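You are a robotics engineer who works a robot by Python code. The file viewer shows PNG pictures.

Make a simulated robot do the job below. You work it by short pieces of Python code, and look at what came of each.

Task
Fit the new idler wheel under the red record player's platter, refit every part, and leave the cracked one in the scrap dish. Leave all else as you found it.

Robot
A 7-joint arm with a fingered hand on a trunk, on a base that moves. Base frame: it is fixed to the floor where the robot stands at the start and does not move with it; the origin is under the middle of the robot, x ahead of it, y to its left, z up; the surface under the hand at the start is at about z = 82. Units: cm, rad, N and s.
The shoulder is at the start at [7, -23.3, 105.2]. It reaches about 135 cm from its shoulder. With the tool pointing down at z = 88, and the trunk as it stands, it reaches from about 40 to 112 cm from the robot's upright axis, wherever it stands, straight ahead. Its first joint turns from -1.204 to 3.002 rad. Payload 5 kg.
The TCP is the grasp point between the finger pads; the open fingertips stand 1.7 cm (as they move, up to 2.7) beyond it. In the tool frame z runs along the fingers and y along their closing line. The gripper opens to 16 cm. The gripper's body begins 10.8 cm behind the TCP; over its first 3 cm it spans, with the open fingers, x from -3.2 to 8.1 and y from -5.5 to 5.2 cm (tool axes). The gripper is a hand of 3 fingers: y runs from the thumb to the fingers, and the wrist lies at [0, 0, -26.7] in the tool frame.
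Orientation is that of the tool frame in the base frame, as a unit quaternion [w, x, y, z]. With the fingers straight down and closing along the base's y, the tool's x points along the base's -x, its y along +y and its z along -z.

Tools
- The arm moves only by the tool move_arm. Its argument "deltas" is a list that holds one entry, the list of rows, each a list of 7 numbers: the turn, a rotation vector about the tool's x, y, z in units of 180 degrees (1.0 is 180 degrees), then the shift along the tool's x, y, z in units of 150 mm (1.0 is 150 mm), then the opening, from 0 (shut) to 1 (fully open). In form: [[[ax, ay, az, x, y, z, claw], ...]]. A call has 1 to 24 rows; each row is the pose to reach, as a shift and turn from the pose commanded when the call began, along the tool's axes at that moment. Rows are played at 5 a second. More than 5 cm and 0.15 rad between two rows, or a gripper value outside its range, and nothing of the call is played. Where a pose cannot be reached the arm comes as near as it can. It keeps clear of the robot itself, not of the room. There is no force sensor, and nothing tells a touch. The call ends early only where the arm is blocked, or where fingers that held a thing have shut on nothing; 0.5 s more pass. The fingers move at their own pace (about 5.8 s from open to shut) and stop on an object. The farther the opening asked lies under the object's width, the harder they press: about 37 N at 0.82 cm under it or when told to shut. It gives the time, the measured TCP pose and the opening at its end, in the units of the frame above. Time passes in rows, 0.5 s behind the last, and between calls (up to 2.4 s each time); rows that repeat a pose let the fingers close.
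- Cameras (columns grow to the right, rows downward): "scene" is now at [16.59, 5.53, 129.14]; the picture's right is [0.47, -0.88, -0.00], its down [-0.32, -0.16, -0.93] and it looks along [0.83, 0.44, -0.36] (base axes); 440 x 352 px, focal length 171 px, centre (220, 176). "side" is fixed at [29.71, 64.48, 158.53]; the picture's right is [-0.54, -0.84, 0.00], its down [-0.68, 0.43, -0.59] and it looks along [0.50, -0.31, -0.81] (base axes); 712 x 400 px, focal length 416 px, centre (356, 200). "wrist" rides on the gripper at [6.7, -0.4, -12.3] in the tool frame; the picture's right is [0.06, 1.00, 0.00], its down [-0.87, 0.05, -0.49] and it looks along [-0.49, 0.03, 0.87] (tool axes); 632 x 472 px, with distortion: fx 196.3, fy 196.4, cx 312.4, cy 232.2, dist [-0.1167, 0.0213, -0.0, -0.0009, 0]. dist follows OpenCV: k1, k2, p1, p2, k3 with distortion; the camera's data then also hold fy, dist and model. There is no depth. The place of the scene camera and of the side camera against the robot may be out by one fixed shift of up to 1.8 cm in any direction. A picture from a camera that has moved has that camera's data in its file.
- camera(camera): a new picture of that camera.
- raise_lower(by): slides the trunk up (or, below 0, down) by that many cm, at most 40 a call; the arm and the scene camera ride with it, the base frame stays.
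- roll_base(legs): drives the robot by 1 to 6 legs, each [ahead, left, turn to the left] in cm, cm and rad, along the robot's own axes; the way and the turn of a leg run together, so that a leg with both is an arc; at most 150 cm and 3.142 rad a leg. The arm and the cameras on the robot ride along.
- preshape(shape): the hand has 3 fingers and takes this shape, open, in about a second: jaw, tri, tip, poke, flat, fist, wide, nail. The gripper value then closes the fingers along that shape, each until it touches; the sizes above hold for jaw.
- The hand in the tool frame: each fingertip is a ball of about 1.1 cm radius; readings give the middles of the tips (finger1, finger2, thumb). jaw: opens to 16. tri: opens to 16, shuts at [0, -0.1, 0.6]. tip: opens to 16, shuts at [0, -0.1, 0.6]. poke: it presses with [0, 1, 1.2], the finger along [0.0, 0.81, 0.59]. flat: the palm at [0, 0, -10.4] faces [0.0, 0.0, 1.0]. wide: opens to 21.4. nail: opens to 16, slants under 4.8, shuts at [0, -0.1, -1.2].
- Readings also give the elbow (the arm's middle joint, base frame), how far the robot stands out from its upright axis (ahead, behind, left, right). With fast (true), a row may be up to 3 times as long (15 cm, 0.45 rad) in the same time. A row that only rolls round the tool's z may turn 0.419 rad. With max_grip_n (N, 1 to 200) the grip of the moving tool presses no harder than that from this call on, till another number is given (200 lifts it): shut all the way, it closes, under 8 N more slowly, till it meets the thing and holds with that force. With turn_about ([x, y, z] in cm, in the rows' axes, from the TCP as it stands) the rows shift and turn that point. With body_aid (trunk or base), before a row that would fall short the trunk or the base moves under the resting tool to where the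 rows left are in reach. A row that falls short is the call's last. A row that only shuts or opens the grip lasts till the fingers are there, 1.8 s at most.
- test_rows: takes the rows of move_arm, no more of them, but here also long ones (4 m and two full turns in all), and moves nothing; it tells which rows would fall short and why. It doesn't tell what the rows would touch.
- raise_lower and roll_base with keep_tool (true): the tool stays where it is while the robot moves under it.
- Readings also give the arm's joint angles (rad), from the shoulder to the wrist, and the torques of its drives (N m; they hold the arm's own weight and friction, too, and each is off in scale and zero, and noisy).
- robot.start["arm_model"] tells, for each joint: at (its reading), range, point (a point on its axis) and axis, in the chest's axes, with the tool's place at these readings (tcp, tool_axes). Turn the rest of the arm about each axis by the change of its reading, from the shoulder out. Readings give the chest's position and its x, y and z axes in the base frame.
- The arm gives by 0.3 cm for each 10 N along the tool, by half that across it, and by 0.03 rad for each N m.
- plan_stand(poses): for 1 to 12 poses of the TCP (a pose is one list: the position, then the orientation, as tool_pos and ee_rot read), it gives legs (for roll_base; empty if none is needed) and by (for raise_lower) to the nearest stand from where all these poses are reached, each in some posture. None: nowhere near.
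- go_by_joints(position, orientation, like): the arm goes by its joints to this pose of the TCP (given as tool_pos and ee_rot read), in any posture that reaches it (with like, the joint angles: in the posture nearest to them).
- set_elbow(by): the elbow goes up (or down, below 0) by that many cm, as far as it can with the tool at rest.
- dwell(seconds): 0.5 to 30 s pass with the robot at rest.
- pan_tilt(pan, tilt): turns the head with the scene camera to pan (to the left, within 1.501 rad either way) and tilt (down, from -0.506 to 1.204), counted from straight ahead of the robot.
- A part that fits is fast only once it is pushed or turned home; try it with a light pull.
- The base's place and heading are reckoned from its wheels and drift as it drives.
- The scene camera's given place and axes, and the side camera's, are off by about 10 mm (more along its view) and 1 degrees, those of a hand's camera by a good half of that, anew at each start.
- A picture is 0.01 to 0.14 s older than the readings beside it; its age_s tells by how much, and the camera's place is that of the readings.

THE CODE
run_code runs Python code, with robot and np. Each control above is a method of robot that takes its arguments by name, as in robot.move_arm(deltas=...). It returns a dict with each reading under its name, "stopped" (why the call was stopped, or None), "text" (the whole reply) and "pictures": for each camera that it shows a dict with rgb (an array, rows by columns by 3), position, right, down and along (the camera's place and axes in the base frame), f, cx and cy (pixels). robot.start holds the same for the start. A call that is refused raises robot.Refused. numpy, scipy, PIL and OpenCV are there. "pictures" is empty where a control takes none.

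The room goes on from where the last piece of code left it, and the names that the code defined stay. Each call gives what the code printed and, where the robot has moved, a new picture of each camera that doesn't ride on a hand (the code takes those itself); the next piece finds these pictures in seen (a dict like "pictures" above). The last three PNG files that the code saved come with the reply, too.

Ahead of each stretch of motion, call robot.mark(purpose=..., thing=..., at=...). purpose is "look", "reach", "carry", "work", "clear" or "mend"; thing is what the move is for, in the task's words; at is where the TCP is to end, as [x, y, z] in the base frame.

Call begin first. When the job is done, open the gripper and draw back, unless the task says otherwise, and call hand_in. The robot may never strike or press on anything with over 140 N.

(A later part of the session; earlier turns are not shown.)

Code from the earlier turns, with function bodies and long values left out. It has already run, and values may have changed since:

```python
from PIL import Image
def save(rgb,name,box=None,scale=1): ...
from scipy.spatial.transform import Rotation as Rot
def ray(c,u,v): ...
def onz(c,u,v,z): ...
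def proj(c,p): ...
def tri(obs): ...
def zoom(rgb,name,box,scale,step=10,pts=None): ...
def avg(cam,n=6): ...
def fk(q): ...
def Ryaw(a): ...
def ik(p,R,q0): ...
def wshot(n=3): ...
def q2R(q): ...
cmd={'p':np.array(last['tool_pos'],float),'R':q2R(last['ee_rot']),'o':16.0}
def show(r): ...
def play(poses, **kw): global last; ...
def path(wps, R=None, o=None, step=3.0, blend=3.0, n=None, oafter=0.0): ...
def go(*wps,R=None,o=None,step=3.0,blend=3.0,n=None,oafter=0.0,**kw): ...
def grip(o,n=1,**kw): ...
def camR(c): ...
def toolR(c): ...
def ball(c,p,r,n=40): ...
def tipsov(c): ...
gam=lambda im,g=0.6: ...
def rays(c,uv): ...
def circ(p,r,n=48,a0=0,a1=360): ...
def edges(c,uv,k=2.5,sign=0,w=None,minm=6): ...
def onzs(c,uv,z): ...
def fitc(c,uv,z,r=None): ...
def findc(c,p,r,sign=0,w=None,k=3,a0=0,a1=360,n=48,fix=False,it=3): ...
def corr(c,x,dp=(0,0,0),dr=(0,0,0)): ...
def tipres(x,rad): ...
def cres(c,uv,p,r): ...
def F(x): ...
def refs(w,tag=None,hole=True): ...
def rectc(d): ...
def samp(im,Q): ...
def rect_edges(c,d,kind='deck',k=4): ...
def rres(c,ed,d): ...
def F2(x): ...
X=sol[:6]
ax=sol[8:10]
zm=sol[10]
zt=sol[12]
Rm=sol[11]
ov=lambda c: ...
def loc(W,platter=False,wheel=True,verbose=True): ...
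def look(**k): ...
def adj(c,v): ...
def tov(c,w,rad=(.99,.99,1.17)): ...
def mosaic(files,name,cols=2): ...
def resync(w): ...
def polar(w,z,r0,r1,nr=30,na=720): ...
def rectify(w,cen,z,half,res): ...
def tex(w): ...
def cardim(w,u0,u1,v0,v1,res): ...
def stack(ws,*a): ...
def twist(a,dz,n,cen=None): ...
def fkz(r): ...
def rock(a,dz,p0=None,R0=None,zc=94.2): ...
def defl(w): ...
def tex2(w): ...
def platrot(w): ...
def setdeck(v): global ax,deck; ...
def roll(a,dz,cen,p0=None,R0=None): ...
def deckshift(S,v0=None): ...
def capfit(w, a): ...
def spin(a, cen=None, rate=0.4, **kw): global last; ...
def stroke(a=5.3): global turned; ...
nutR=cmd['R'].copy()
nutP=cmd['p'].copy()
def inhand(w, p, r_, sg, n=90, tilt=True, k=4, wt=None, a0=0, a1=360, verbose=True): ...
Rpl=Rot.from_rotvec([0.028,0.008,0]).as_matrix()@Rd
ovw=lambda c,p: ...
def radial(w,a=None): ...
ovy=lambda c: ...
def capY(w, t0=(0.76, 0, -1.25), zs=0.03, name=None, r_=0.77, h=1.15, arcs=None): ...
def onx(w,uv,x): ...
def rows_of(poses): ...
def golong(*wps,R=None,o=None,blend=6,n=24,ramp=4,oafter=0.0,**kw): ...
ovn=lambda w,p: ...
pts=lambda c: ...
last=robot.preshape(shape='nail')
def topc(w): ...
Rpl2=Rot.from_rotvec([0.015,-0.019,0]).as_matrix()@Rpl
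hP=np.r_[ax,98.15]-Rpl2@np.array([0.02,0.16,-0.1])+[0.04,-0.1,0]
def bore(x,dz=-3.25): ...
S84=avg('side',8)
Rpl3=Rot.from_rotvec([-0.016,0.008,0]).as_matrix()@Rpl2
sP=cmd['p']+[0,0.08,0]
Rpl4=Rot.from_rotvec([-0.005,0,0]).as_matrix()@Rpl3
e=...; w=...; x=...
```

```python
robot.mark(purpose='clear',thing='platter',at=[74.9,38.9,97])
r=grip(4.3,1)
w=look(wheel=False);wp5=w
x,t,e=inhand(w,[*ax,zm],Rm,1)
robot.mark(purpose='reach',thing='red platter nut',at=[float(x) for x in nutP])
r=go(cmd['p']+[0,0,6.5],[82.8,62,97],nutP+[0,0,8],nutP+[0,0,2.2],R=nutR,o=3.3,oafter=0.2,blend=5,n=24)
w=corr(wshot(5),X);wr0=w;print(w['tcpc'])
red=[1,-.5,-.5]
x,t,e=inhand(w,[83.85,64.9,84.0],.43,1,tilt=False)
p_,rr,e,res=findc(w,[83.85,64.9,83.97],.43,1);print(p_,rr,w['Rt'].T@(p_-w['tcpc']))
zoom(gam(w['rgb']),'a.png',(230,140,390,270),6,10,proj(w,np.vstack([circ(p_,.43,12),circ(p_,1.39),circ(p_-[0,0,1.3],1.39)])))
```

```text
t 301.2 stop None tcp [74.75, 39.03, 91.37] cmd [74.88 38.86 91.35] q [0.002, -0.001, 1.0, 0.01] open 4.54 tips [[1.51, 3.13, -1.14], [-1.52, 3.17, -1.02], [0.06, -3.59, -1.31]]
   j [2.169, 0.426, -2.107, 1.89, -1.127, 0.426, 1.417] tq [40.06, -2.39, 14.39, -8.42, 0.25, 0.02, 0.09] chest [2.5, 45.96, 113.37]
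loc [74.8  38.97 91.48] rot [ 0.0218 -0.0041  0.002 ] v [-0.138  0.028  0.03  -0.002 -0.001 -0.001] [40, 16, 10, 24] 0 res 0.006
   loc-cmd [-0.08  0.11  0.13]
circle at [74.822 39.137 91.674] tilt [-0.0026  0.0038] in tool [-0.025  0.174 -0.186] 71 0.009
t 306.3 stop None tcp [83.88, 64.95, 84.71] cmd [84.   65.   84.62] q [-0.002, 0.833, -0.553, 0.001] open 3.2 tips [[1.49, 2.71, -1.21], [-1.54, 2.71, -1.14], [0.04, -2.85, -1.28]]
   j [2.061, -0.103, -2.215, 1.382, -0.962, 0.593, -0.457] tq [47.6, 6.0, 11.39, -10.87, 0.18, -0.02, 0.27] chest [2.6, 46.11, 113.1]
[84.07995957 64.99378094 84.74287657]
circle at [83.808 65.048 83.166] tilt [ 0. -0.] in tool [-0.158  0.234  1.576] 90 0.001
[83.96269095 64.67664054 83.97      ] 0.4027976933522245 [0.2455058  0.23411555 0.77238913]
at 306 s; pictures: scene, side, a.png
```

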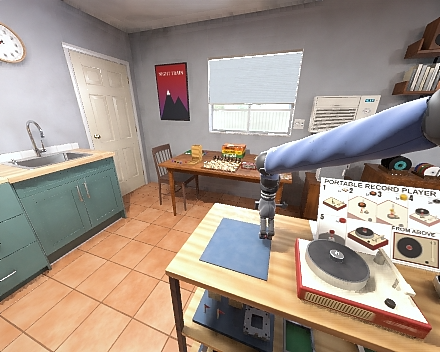

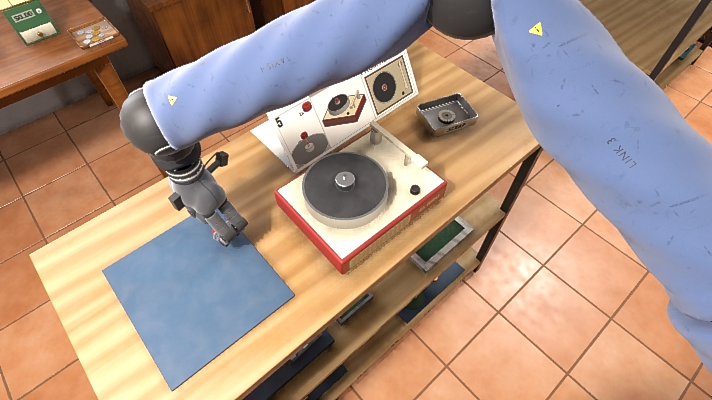

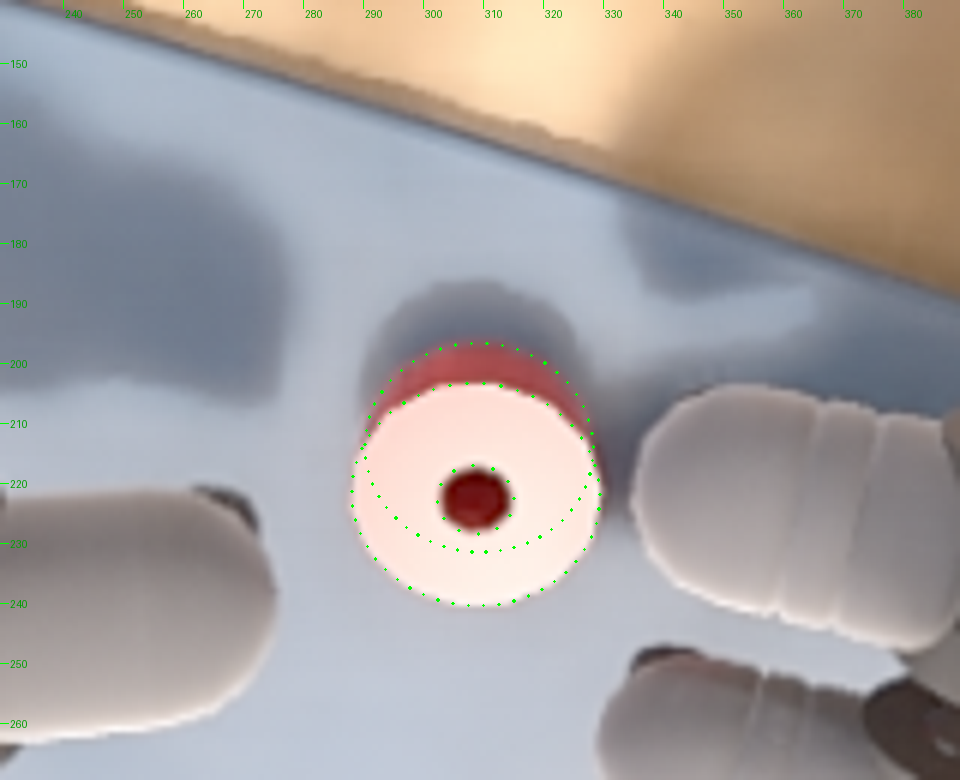

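```python
gN=cmd['p']+nutR@np.array([0.22,0.05,2.27])
r=go(gN+[0,0,1.2],gN,n=4,blend=.5)
r=grip(0,6,max_grip_n=20)
w=corr(wshot(),X)
def nutfit(w,t0=(0,.18,-1.5),name='a.png'):
    p0=w['tcpc']+w['Rt']@np.array(t0)
    p_,rr,e,res=findc(w,p0,.41,1);t=w['Rt'].T@(p_-w['tcpc']);print('nut',p_.round(3),round(rr,3),'tool',t.round(3))
    if name: zoom(gam(w['rgb']),name,(250,190,370,290),8,10,proj(w,np.vstack([circ(p_,.41,12),circ(p_,1.39),circ(p_-[0,0,1.3],1.39)])))
    return p_,t
p_,t=nutfit(w)
if 1.3<last['opening']<2.0:
    robot.mark(purpose='carry',thing='red platter nut',at=[74.8,39.14,93.5])
    r=go(gN+[0,0,1.2],n=3)
    w=corr(wshot(),X);wr1=w;p_,t=nutfit(w,name='b.png')
```

```text
t 307.4 stop None tcp [83.95, 64.92, 82.49] cmd [84.04 64.78 82.35] q [-0.002, 0.833, -0.553, 0.001] open 3.24 tips [[1.49, 2.71, -1.21], [-1.54, 2.71, -1.14], [0.04, -2.85, -1.28]]
   j [2.035, -0.101, -2.22, 1.386, -0.951, 0.567, -0.452] tq [47.01, 5.43, 10.85, -10.97, 0.23, -0.15, 0.14] chest [2.58, 46.14, 113.1]
t 310.4 stop None tcp [83.95, 64.9, 82.54] cmd [84.04 64.78 82.35] q [-0.002, 0.833, -0.553, 0.001] open 1.56 tips [[1.53, 1.79, -1.16], [-1.45, 1.71, -1.19], [0.03, -1.99, -1.42]]
   j [2.035, -0.099, -2.222, 1.386, -0.951, 0.567, -0.454] tq [47.63, 6.71, 9.95, -10.06, 0.09, -0.09, 0.28] chest [2.57, 46.14, 113.1]
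nut [83.835 64.727 83.947] 0.415 tool [-0.004  0.233 -1.5  ]
t 311.5 stop None tcp [83.97, 64.87, 83.56] cmd [84.04 64.78 83.55] q [-0.002, 0.833, -0.553, 0.001] open 1.52 tips [[1.53, 1.79, -1.16], [-1.45, 1.71, -1.19], [0.03, -1.99, -1.42]]
   j [2.047, -0.098, -2.215, 1.386, -0.96, 0.578, -0.457] tq [47.85, 6.76, 10.59, -11.64, 0.15, 0.08, 0.21] chest [2.58, 46.14, 113.1]
nut [83.877 64.805 85.004] 0.407 tool [ 0.007  0.216 -1.5  ]
at 311 s; pictures: scene, side, a.png, b.png
```

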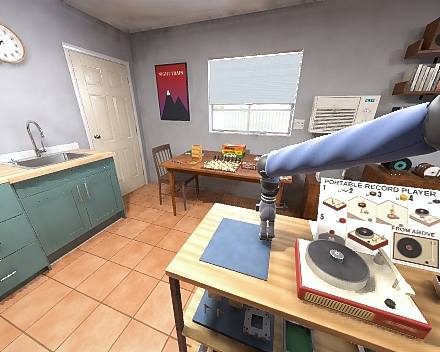

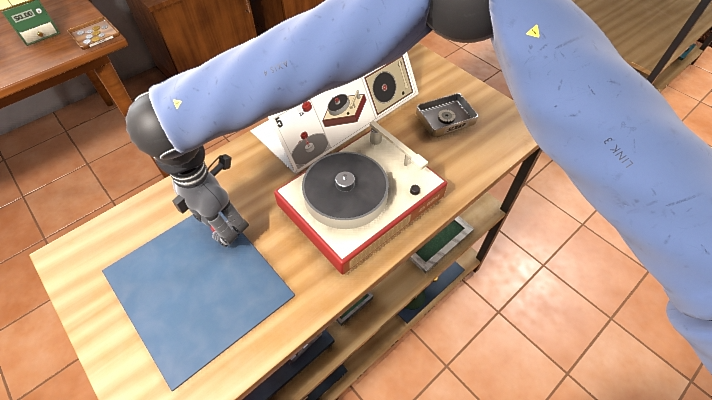

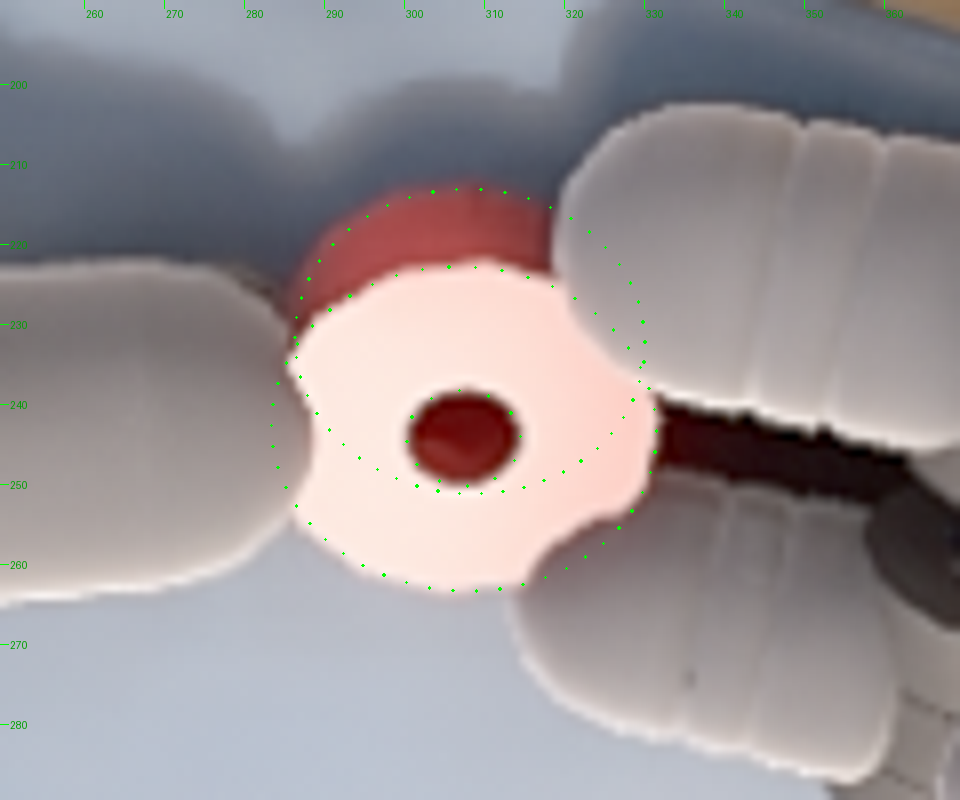

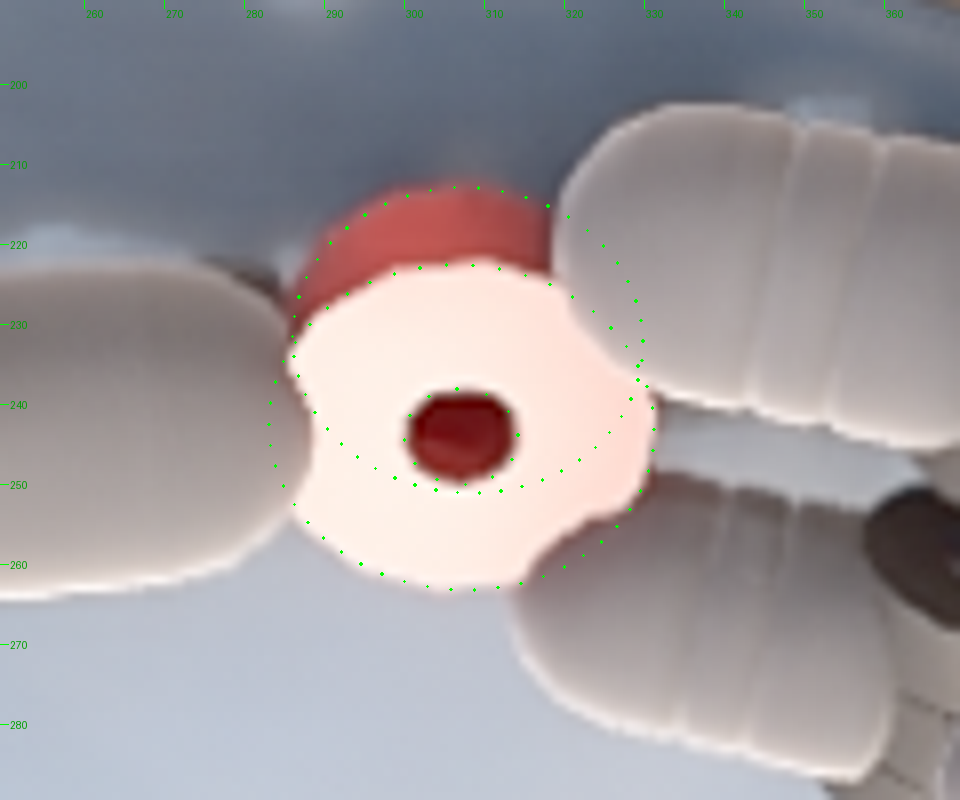

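```python
Rn=Ryaw(4.1)
hP=np.r_[ax,94.65]-Rn@np.array([0,0.21,0])+[0.05,-0.1,0]
r=go([83.6,64,98],np.r_[hP[:2]+[.3,1],98],hP,R=Rn,blend=5,n=24)
w=look(platter=True,wheel=False);defl(w);wr2=w
p_,t=nutfit(w);print(ax)
Image.fromarray(np.clip(gam(w['rgb']),0,255).astype(np.uint8)).resize((1264,944)).save('c.png')
```

```text
t 316.8 stop None tcp [74.51, 39.23, 94.73] cmd [74.68 39.16 94.65] q [0.001, 0.888, 0.46, 0.001] open 1.53 tips [[1.53, 1.79, -1.16], [-1.45, 1.71, -1.19], [0.03, -1.99, -1.42]]
   j [2.339, 0.33, -2.29, 1.897, -0.949, 0.545, -2.623] tq [40.07, -0.99, 11.33, -9.85, 0.1, -0.11, 0.28] chest [2.6, 45.97, 113.17]
loc [74.54 39.33 94.73] rot [ 0.0043 -0.008  -2.1812] v [-0.117  0.027 -0.033 -0.002 -0.002  0.001] [21, 40, 35, 13] 1 res 0.01
   loc-cmd [-0.14  0.17  0.08]
  defl tool: rot [-0.0074  0.0001 -0.002 ] pos [ 0.06 -0.22 -0.08]
nut [74.689 39.213 96.236] 0.416 tool [-0.008  0.204 -1.5  ]
[74.80037833 39.13603109]
at 317 s; pictures: scene, side, a.png, c.png
```

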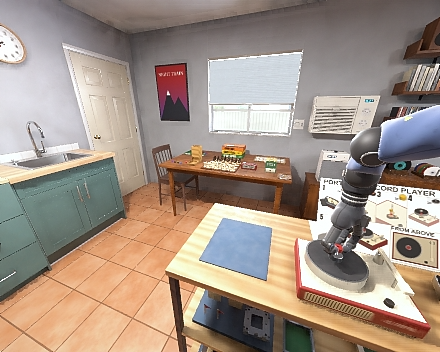

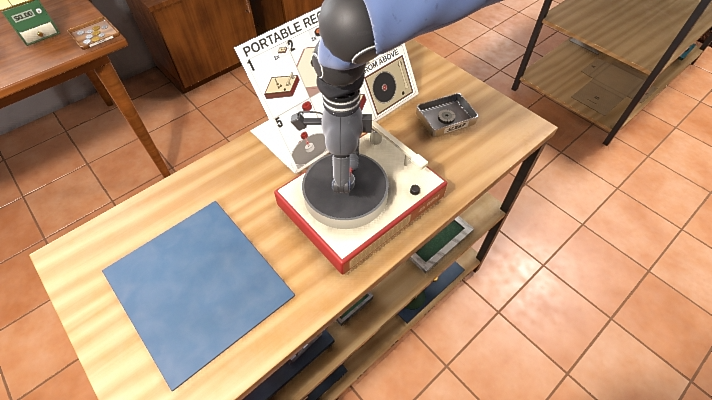

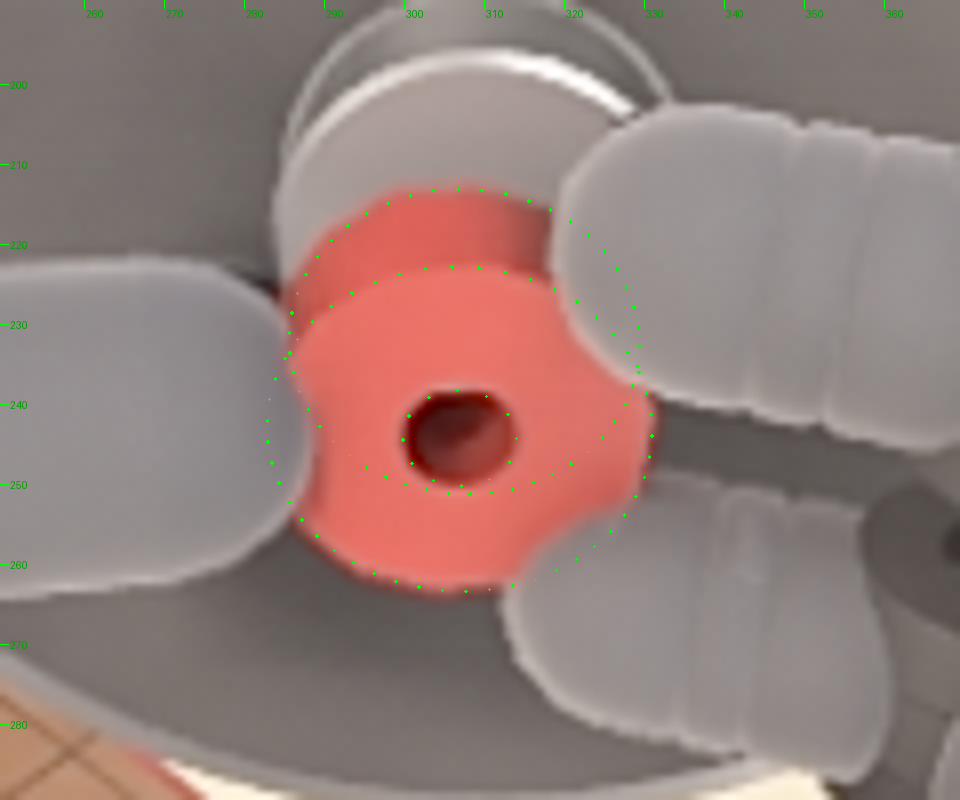

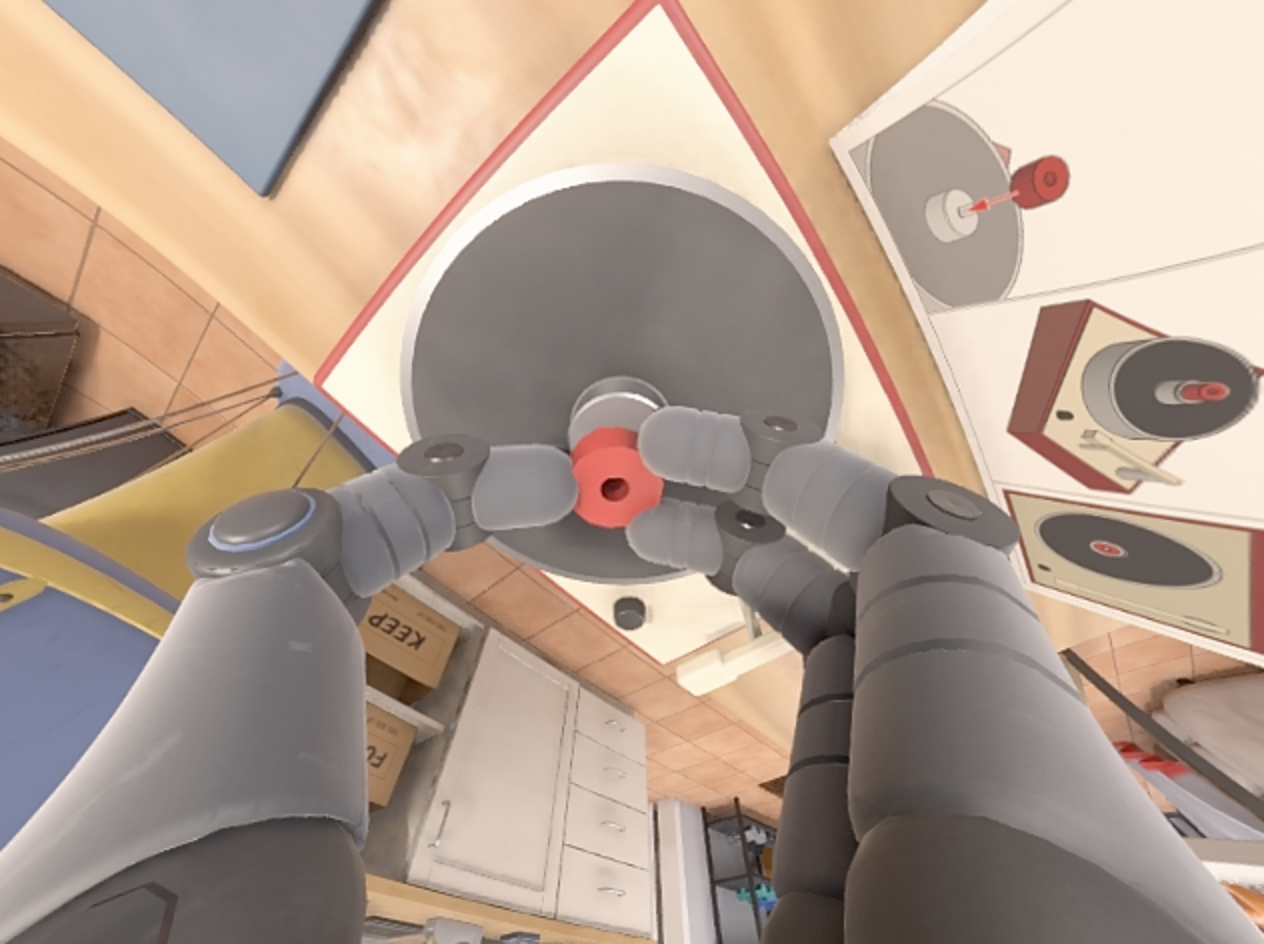

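```python
sP=cmd['p']+[0.11,-0.075,0]
r=play([(np.r_[sP[:2],z],Rn,0) for z in (94.5,94.3,94.0,93.7,93.45,93.33)])
w=look(platter=True,wheel=False);defl(w);wr3=w
p_,t=nutfit(w);print(ax);radial(w)
```

```text
t 318.1 stop None tcp [74.8, 39.14, 93.46] cmd [74.79 39.08 93.33] q [0.002, 0.888, 0.46, 0.001] open 1.52 tips [[1.53, 1.79, -1.16], [-1.45, 1.71, -1.19], [0.0, -2.07, -1.33]]
   j [2.323, 0.33, -2.293, 1.901, -0.944, 0.524, -2.621] tq [37.09, -2.79, 13.72, -9.47, 1.17, 0.34, 0.19] chest [2.6, 45.94, 113.17]
loc [74.65 39.19 93.49] rot [ 0.0038 -0.0082 -2.1813] v [-0.051  0.102  0.024 -0.001 -0.     0.001] [20, 38, 33, 14] 1 res 0.009
   loc-cmd [-0.14  0.1   0.16]
  defl tool: rot [-0.0074 -0.0004 -0.0019] pos [ 0.   -0.18 -0.16]
nut [74.768 39.149 94.988] 0.416 tool [ 0.04   0.133 -1.5  ]
[74.80037833 39.13603109]
radial [2.2  2.15 2.24] z [94.66 94.69 94.8 ]
at 318 s; pictures: scene, side, a.png
```

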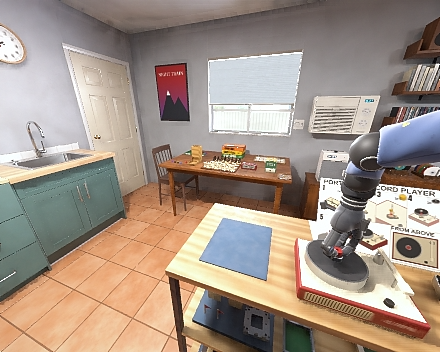

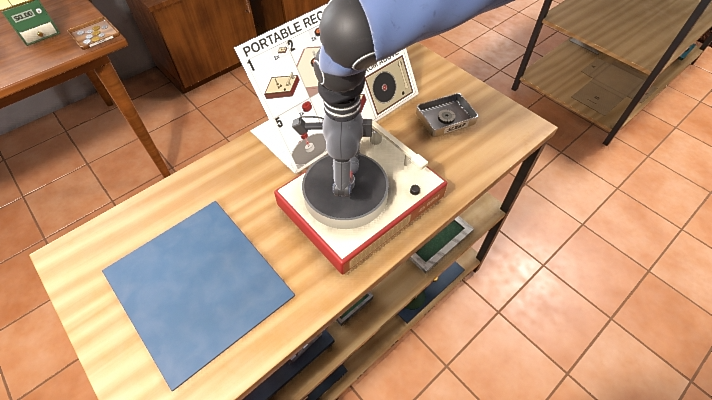

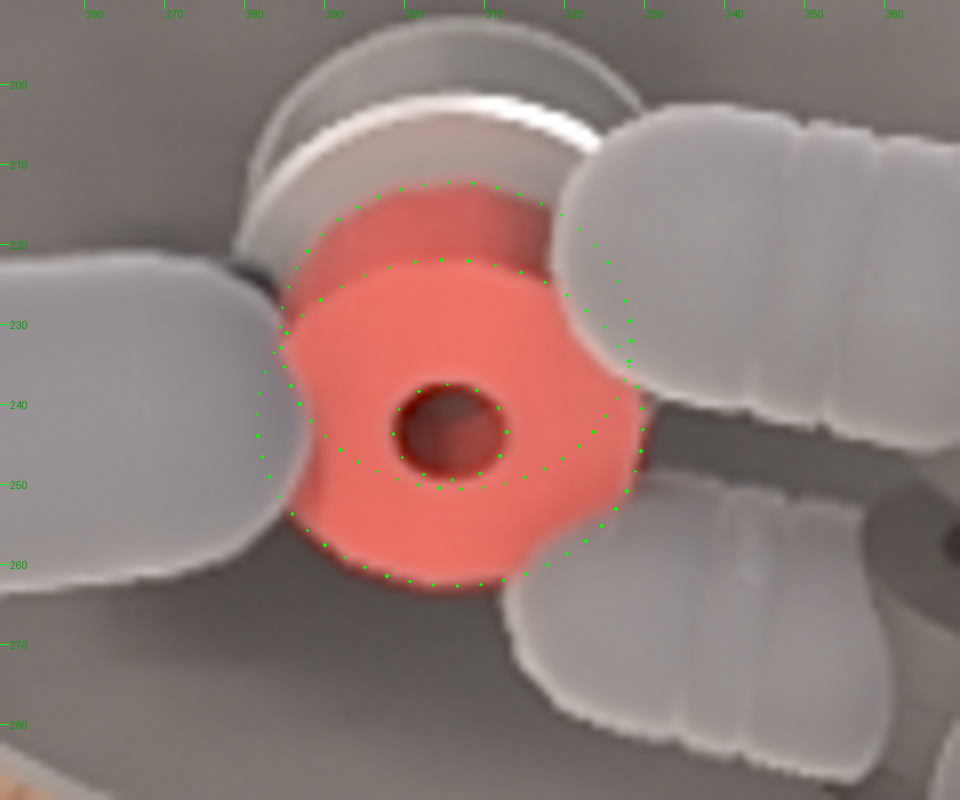

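```python
robot.mark(purpose='work',thing='red platter nut',at=[74.8,39.14,93.1])
r=play([(cmd['p']+[-0.03,0.02,-0.17],cmd['R'],0)])
cenN=(cmd['p']+cmd['R']@np.array([0,0.18,0]))[:2];print(cenN)
r=spin(-5.25,cenN);screwed=5.25
w=look(platter=True,wheel=False);defl(w);wr4=w;radial(w)
print(capfit(wr3,ax),capfit(w,ax),platrot(wr3),platrot(w))
zoom(gam(w['rgb']),'a.png',(250,190,370,290),8,10,proj(w,np.vstack([circ([*ax,zt],.41,12),circ([*ax,zt],1.39),circ([*ax,93.27],1.87)])))
```

```text
t 318.5 stop None tcp [74.8, 39.14, 93.43] cmd [74.76 39.1  93.16] q [0.004, 0.888, 0.46, 0.002] open 1.56 tips [[1.53, 1.79, -1.16], [-1.45, 1.71, -1.19], [0.0, -2.07, -1.33]]
   j [2.321, 0.328, -2.293, 1.901, -0.944, 0.522, -2.62] tq [36.73, -3.67, 11.93, -8.32, 1.24, 0.33, 0.28] chest [2.56, 45.92, 113.18]
[74.90583001 38.99827581]
t 322.1 stop None tcp [74.69, 38.97, 93.29] cmd [74.74 38.92 93.16] q [0.0, 0.543, 0.84, 0.001] open 1.62 tips [[1.51, 1.79, -1.37], [-1.45, 1.71, -1.19], [0.0, -2.07, -1.33]]
   j [2.115, 0.445, -1.984, 1.869, -1.272, 0.412, 2.532] tq [41.76, -2.69, 15.73, -4.78, -0.01, 1.31, 0.08] chest [2.62, 45.94, 113.14]
loc [74.7  39.06 93.33] rot [ 0.0002 -0.0036 -1.1447] v [-0.051  0.005  0.047 -0.003 -0.     0.002] [26, 40, 21, 15] 1 res 0.009
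   loc-cmd [-0.05  0.14  0.17]
  defl tool: rot [-0.0021 -0.0028 -0.0053] pos [ 0.14  0.01 -0.17]
radial [2.23 2.16 2.2 ] z [94.7  94.52 94.65]
{'hole_up': np.float64(0.396), 'hole_up2': np.float64(0.397), 'spin_up': np.float64(-0.148), 'r': np.float64(0.432)} {'hole_up': np.float64(0.257), 'hole_up2': np.float64(0.26), 'spin_up': np.float64(-0.276), 'r': np.float64(0.43)} (np.float64(5.0), np.float64(3.7)) (np.float64(5.5), np.float64(4.8))
at 322 s; pictures: scene, side, a.png
```

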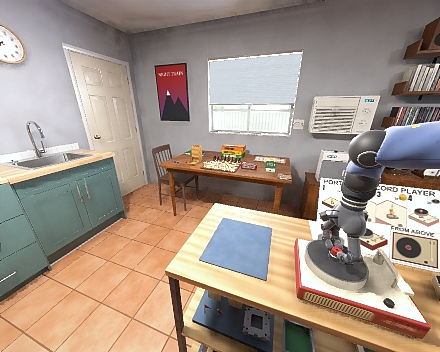

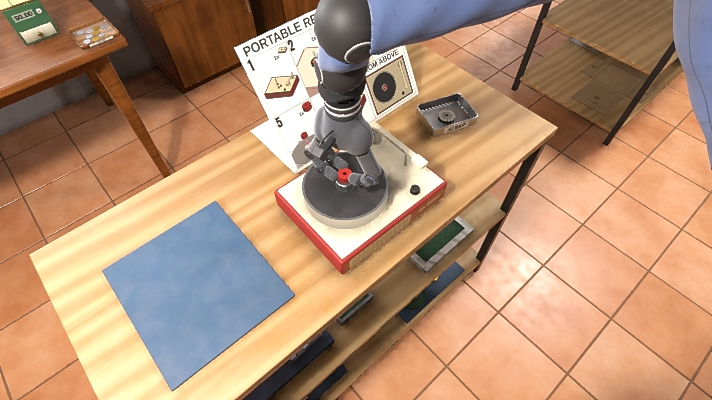

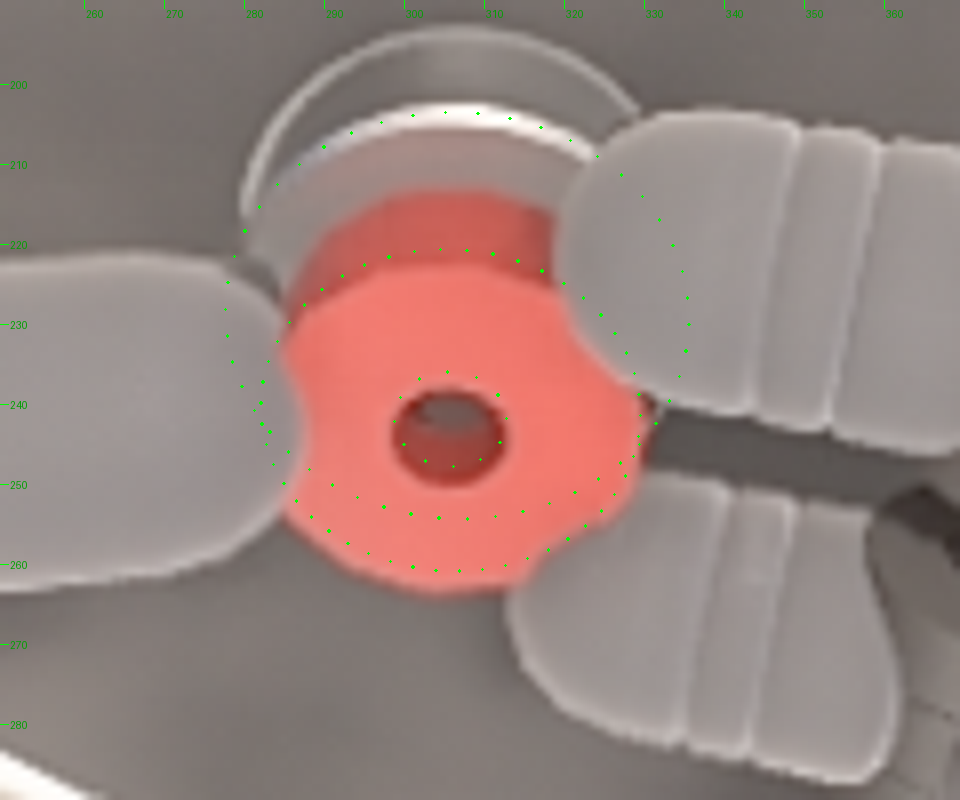

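```python
def cwstroke(zg,a=5.25,back=5.25,d=(0,0)):
    global screwed,cenN
    cenN=cenN+d;p=np.r_[cmd['p'][:2]+d,zg]
    r=play([(cmd['p'],cmd['R'],3.3),(p,cmd['R'],3.3)])
    r=spin(back,cenN)
    r=play([(cmd['p'],cmd['R'],0)]*4+[(cmd['p']-[0,0,.12],cmd['R'],0)])
    r=spin(-a,cenN);screwed+=a
    w=look(platter=True,wheel=False);defl(w);radial(w);print('turns',screwed/2/np.pi,capfit(w,ax),platrot(w))
    zoom(gam(w['rgb']),'a.png',(250,190,370,290),8,10,proj(w,np.vstack([circ([*ax,zt],.41,12),circ([*ax,zt],1.39),circ([*ax,93.27],1.87)])))
    return w
wr5=cwstroke(93.15,d=np.array([-0.02,0.05]))
```

```text
t 323.8 stop None tcp [74.71, 39.14, 93.4] cmd [74.72 38.97 93.15] q [0.0, 0.542, 0.84, -0.001] open 3.24 tips [[1.5, 2.87, -1.09], [-1.49, 2.69, -1.07], [-0.02, -2.89, -1.27]]
   j [2.136, 0.435, -2.014, 1.871, -1.244, 0.426, 2.536] tq [41.56, -2.55, 14.99, -8.09, 0.19, 0.0, 0.05] chest [2.6, 45.95, 113.12]
t 327.2 stop None tcp [74.55, 39.26, 93.22] cmd [74.74 39.15 93.15] q [0.001, 0.888, 0.46, 0.001] open 3.24 tips [[1.5, 2.87, -1.09], [-1.49, 2.69, -1.07], [-0.02, -2.89, -1.27]]
   j [2.443, 0.209, -2.506, 1.918, -0.667, 0.59, -2.527] tq [39.32, 0.79, 8.23, -12.16, 0.09, 0.14, 0.22] chest [2.57, 45.98, 113.19]
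t 329.5 stop None tcp [74.55, 39.27, 93.18] cmd [74.74 39.15 93.03] q [0.001, 0.888, 0.459, 0.0] open 1.47 tips [[1.51, 1.72, -1.16], [-1.53, 1.73, -1.21], [-0.07, -2.01, -1.36]]
   j [2.429, 0.223, -2.484, 1.916, -0.698, 0.581, -2.536] tq [40.12, -1.27, 7.6, -13.25, 0.32, -0.37, 0.29] chest [2.62, 45.98, 113.21]
t 333.6 stop None tcp [74.57, 39.09, 93.14] cmd [74.72 38.97 93.03] q [0.0, 0.543, 0.839, 0.0] open 1.42 tips [[1.43, 1.56, -1.24], [-1.48, 1.53, -1.21], [-0.01, -2.1, -1.42]]
   j [2.108, 0.445, -1.977, 1.869, -1.278, 0.408, 2.534] tq [43.24, -4.35, 17.51, -8.45, 1.04, 0.22, 0.21] chest [2.64, 45.94, 113.2]
loc [74.6  39.09 93.1 ] rot [-0.0004 -0.0023 -1.1491] v [-0.049 -0.026 -0.034 -0.    -0.001 -0.001] [25, 40, 22, 17] 1 res 0.009
   loc-cmd [-0.12  0.12  0.07]
  defl tool: rot [-0.0008 -0.002  -0.0009] pos [ 0.16 -0.06 -0.07]
radial [2.01 1.96 2.3 ] z [94.33 94.31 94.51]
turns 1.6711269024649011 {'hole_up': np.float64(0.15), 'hole_up2': np.float64(0.147), 'spin_up': np.float64(-0.283), 'r': np.float64(0.424)} (np.float64(5.0), np.float64(4.5))
at 334 s; pictures: scene, side, a.png
```

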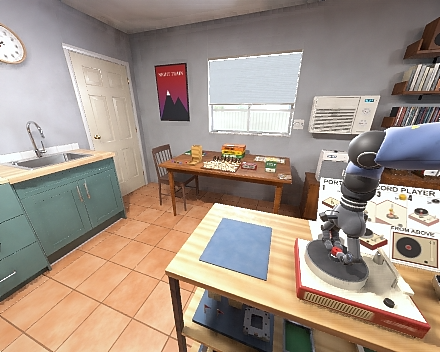

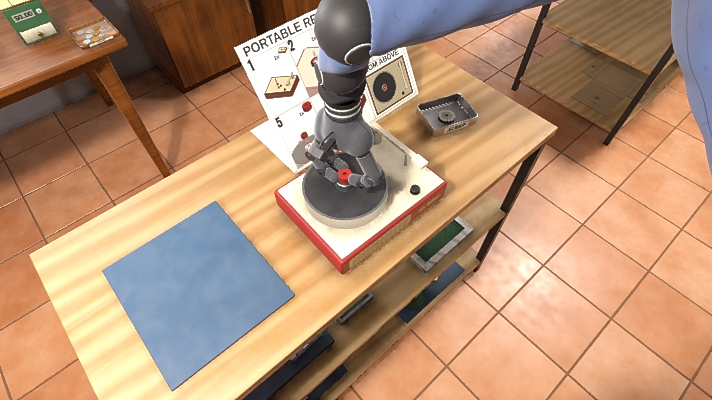

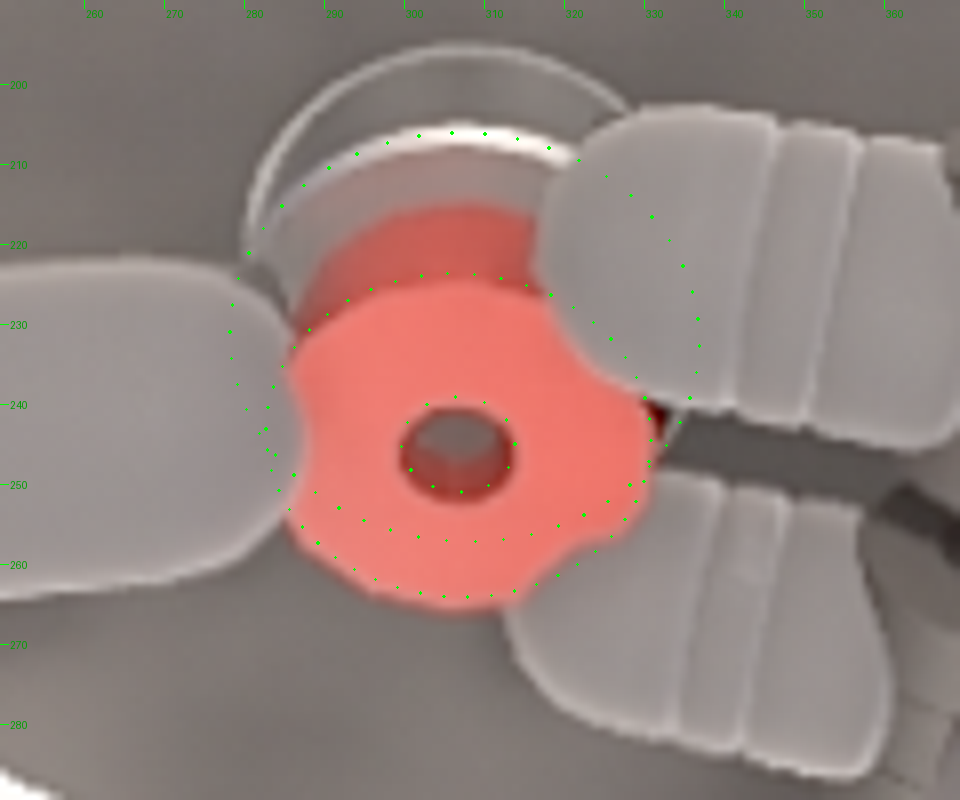

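```python
wr6=cwstroke(93.1,d=np.array([0.05,-0.03]))
```

```text
t 335.5 stop None tcp [74.68, 39.16, 93.28] cmd [74.77 38.94 93.1 ] q [-0.001, 0.543, 0.839, -0.001] open 3.35 tips [[1.49, 2.67, -1.12], [-1.49, 2.67, -1.19], [-0.02, -2.91, -1.28]]
   j [2.131, 0.436, -2.007, 1.871, -1.25, 0.422, 2.539] tq [41.9, -2.31, 15.27, -7.06, 0.07, 0.02, 0.28] chest [2.65, 45.97, 113.25]
t 338.9 stop None tcp [74.69, 39.17, 93.3] cmd [74.79 39.12 93.1 ] q [0.001, 0.887, 0.461, 0.0] open 3.35 tips [[1.49, 2.67, -1.12], [-1.49, 2.67, -1.19], [-0.02, -2.91, -1.28]]
   j [2.442, 0.209, -2.505, 1.916, -0.67, 0.588, -2.529] tq [39.74, -1.43, 8.5, -12.66, 0.23, 0.21, 0.14] chest [2.5, 46.01, 113.11]
t 341.4 stop None tcp [74.73, 39.19, 93.3] cmd [74.79 39.12 92.98] q [0.003, 0.888, 0.461, 0.001] open 1.75 tips [[1.46, 1.84, -1.15], [-1.51, 1.92, -1.25], [0.03, -2.11, -1.4]]
   j [2.429, 0.222, -2.48, 1.915, -0.703, 0.581, -2.538] tq [36.35, -1.68, 8.98, -9.13, 0.57, 1.34, 0.25] chest [2.5, 46.01, 113.13]
t 345.0 stop None tcp [74.56, 39.25, 93.1] cmd [74.77 38.94 92.98] q [0.0, 0.545, 0.839, 0.002] open 1.63 tips [[1.48, 1.68, -1.19], [-1.49, 1.81, -1.15], [0.03, -2.11, -1.4]]
   j [2.107, 0.447, -1.974, 1.871, -1.278, 0.407, 2.536] tq [43.1, -1.32, 14.93, -7.38, -0.68, 0.23, 0.32] chest [2.62, 45.84, 113.02]
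loc [74.59 39.24 93.13] rot [ 0.0034 -0.0022 -1.1473] v [ 0.013  0.101  0.099 -0.003 -0.001  0.001] [25, 40, 22, 16] 1 res 0.012
   loc-cmd [-0.18  0.29  0.15]
  defl tool: rot [-0.0038 -0.     -0.0027] pos [ 0.34 -0.04 -0.15]
radial [2.26 2.12 2.27] z [94.33 94.29 94.52]
turns 2.5066903536973517 {'hole_up': np.float64(0.06), 'hole_up2': np.float64(0.067), 'spin_up': np.float64(-0.271), 'r': np.float64(0.421)} (np.float64(5.5), np.float64(4.4))
at 345 s; pictures: scene, side, a.png
```

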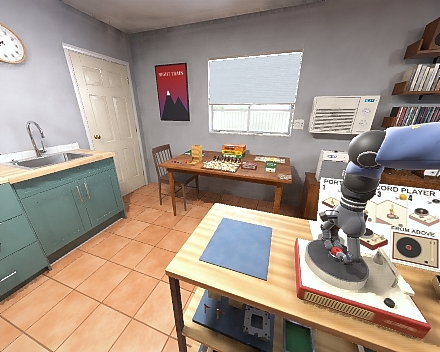

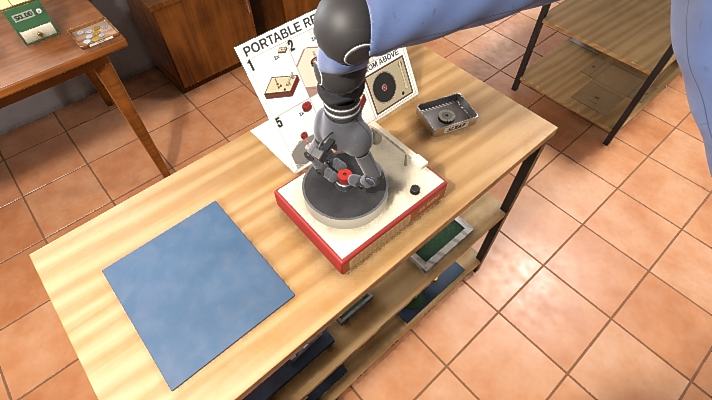

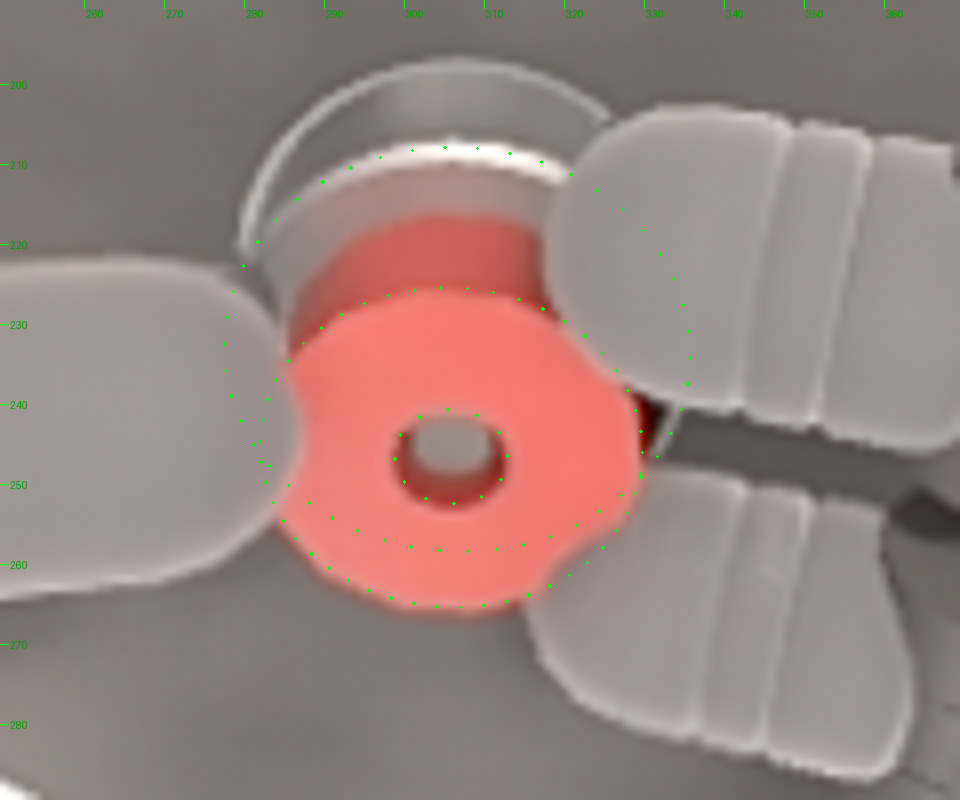

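```python
wr7=cwstroke(93.2,a=2.2,back=4.6,d=np.array([0.02,-0.04]))
def lag(w): return Rot.from_matrix(cmd['R'].T@w['Rt']).as_rotvec()[2]
print('lag',lag(wr7),last['joint torques'][6])
```

```text
t 346.8 stop None tcp [74.56, 39.13, 93.32] cmd [74.79 38.9  93.2 ] q [-0.001, 0.543, 0.84, 0.0] open 3.14 tips [[1.48, 2.76, -1.23], [-1.46, 2.69, -1.03], [0.05, -2.89, -1.42]]
   j [2.133, 0.438, -2.007, 1.871, -1.248, 0.424, 2.539] tq [41.67, -2.87, 15.01, -6.98, 0.18, 0.09, 0.07] chest [2.57, 45.95, 113.17]
t 349.9 stop None tcp [74.84, 39.21, 93.28] cmd [74.9  39.15 93.2 ] q [0.001, 0.988, 0.153, 0.001] open 3.14 tips [[1.48, 2.76, -1.23], [-1.46, 2.69, -1.03], [0.05, -2.89, -1.42]]
   j [2.405, 0.251, -2.436, 1.908, -0.763, 0.572, -1.911] tq [39.68, -1.8, 9.17, -11.11, 0.06, 0.2, 0.26] chest [2.57, 45.94, 113.13]
t 352.2 stop None tcp [74.85, 39.33, 93.39] cmd [74.9  39.15 93.08] q [0.002, 0.988, 0.153, 0.001] open 1.55 tips [[1.53, 1.72, -1.11], [-1.53, 1.79, -1.15], [0.01, -2.06, -1.38]]
   j [2.389, 0.264, -2.412, 1.904, -0.798, 0.564, -1.923] tq [38.96, -1.24, 10.57, -12.18, 1.53, -0.09, 0.36] chest [2.57, 45.86, 113.27]
t 354.0 stop None tcp [74.9, 39.02, 93.33] cmd [75.13 38.92 93.08] q [0.0, -0.586, 0.81, -0.001] open 1.5 tips [[1.53, 1.72, -1.11], [-1.4, 1.92, -1.07], [0.01, -2.06, -1.38]]
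   j [2.164, 0.421, -2.059, 1.869, -1.201, 0.443, 0.145] tq [41.54, -3.95, 14.84, -11.54, 1.29, -1.9, 0.11] chest [2.54, 45.83, 113.23]
loc [74.86 39.06 93.37] rot [-0.003   0.0003  1.2654] v [-0.009  0.069 -0.054 -0.001 -0.001  0.011] [27, 4, 21, 0] 1 res 0.024
   loc-cmd [-0.26  0.14  0.29]
  defl tool: rot [ 0.0021  0.0019 -0.0155] pos [-0.05  0.29 -0.29]
radial [2.28 2.28 2.14] z [94.48 94.43 94.75]
turns 2.856831228499521 {'hole_up': np.float64(0.054), 'hole_up2': np.float64(0.051), 'spin_up': np.float64(-0.186), 'r': np.float64(0.423)} (np.float64(5.0), np.float64(3.3))
lag -0.015450413382408422 0.11
at 354 s; pictures: scene, side, a.png
```

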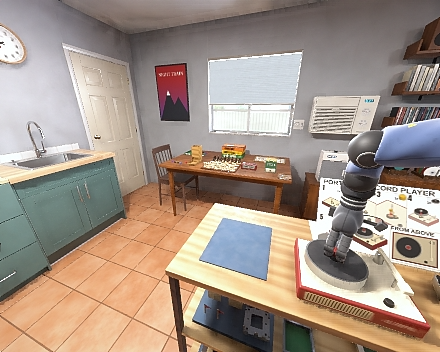

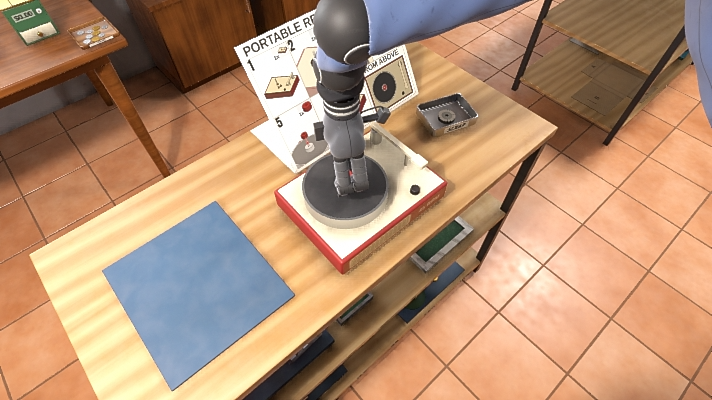

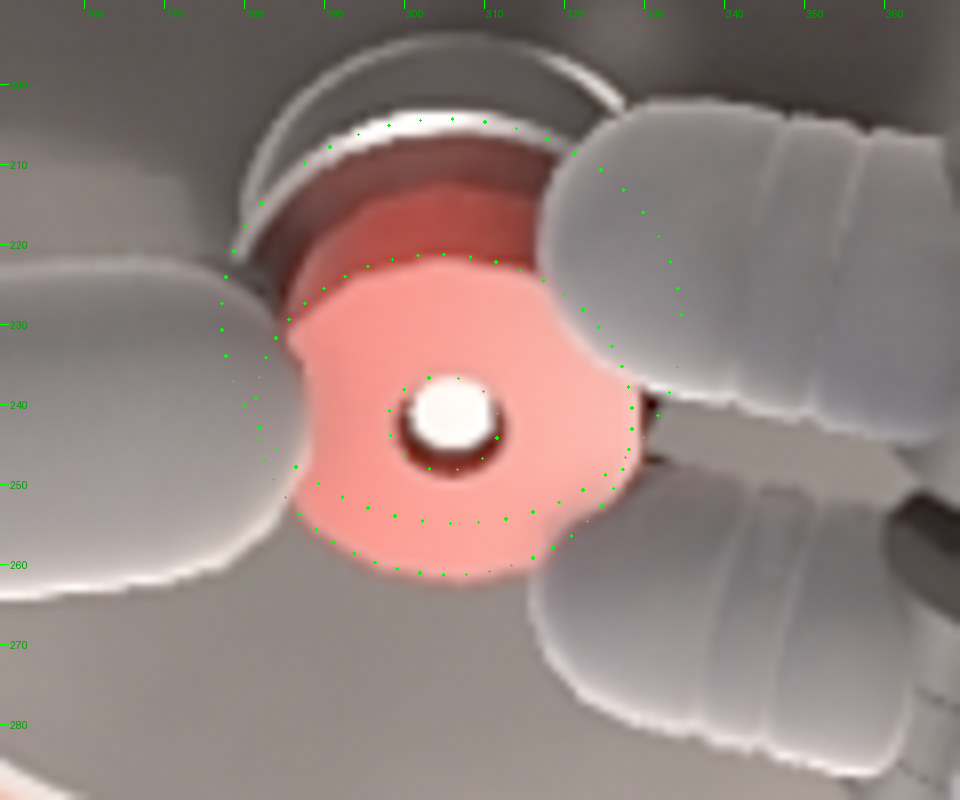

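```python
def rlag():
    q=last['ee_rot'];return Rot.from_matrix(cmd['R'].T@Rot.from_quat([q[1],q[2],q[3],q[0]]).as_matrix()).as_rotvec()[2]
def turnstep(a,d=(0,0,0),n=None):
    global cenN,screwed
    n=n or int(np.ceil(a/0.14));p0,R0=cmd['p'].copy(),cmd['R'].copy();c=np.r_[cenN,p0[2]];d=np.array(d,float)
    Rz=lambda t:Rot.from_rotvec([0,0,-t]).as_matrix()
    r=play([(c+Rz(a*k/n)@(p0-c)+d*k/n,Rz(a*k/n)@R0,0) for k in range(1,n+1)]);cenN=cenN+d[:2];screwed+=a
    print('  turns',round(screwed/2/np.pi,3),'lag',rlag().round(4),'j7',last['joint torques'][6]);return r
for i in range(3):
    r=turnstep(0.55,(-0.1,0.02,0.05) if i==0 else (0,0,0))
    if r['stopped'] or rlag()<-0.011 or last['joint torques'][6]>0.42: break
w=look(platter=True,wheel=False);defl(w);radial(w);print(capfit(w,ax),platrot(w));wr8=w
zoom(gam(w['rgb']),'a.png',(250,190,370,290),8,10,proj(w,np.vstack([circ([*ax,zt],.41,12),circ([*ax,zt],1.39),circ([*ax,93.27],1.87)])))
```

```text
t 355.1 stop None tcp [74.7, 39.08, 93.46] cmd [74.97 38.86 93.13] q [-0.001, -0.345, 0.939, 0.0] open 1.48 tips [[1.53, 1.72, -1.11], [-1.53, 1.84, -1.07], [0.01, -2.06, -1.38]]
   j [2.135, 0.435, -2.012, 1.866, -1.248, 0.426, 0.681] tq [41.85, -2.19, 14.8, -9.53, 0.74, -0.91, 0.28] chest [2.59, 45.87, 113.26]
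  turns 2.944 lag -0.0042 j7 0.28
t 356.2 stop None tcp [74.66, 39.05, 93.3] cmd [74.88 38.82 93.13] q [-0.002, -0.081, 0.997, 0.002] open 1.45 tips [[1.46, 1.49, -1.12], [-1.53, 1.84, -1.07], [0.01, -2.06, -1.38]]
   j [2.14, 0.435, -2.021, 1.869, -1.237, 0.433, 1.229] tq [43.81, -2.04, 16.46, -12.34, 1.07, -2.17, 0.42] chest [2.56, 45.84, 113.24]
  turns 3.032 lag -0.0121 j7 0.42
loc [74.65 39.06 93.35] rot [0.0007 0.0028 0.1764] v [-0.033  0.039  0.027 -0.002 -0.002  0.014] [40, 16, 3, 21] 1 res 0.014
   loc-cmd [-0.23  0.24  0.22]
  defl tool: rot [-0.0009  0.0027 -0.0264] pos [ 0.19  0.27 -0.22]
radial [2.16 2.25 2.12] z [94.47 94.42 94.73]
{'hole_up': np.float64(0.008), 'hole_up2': np.float64(0.024), 'spin_up': np.float64(-0.22), 'r': np.float64(0.42)} (np.float64(5.5), np.float64(5.1))
at 356 s; pictures: scene, side, a.png
```

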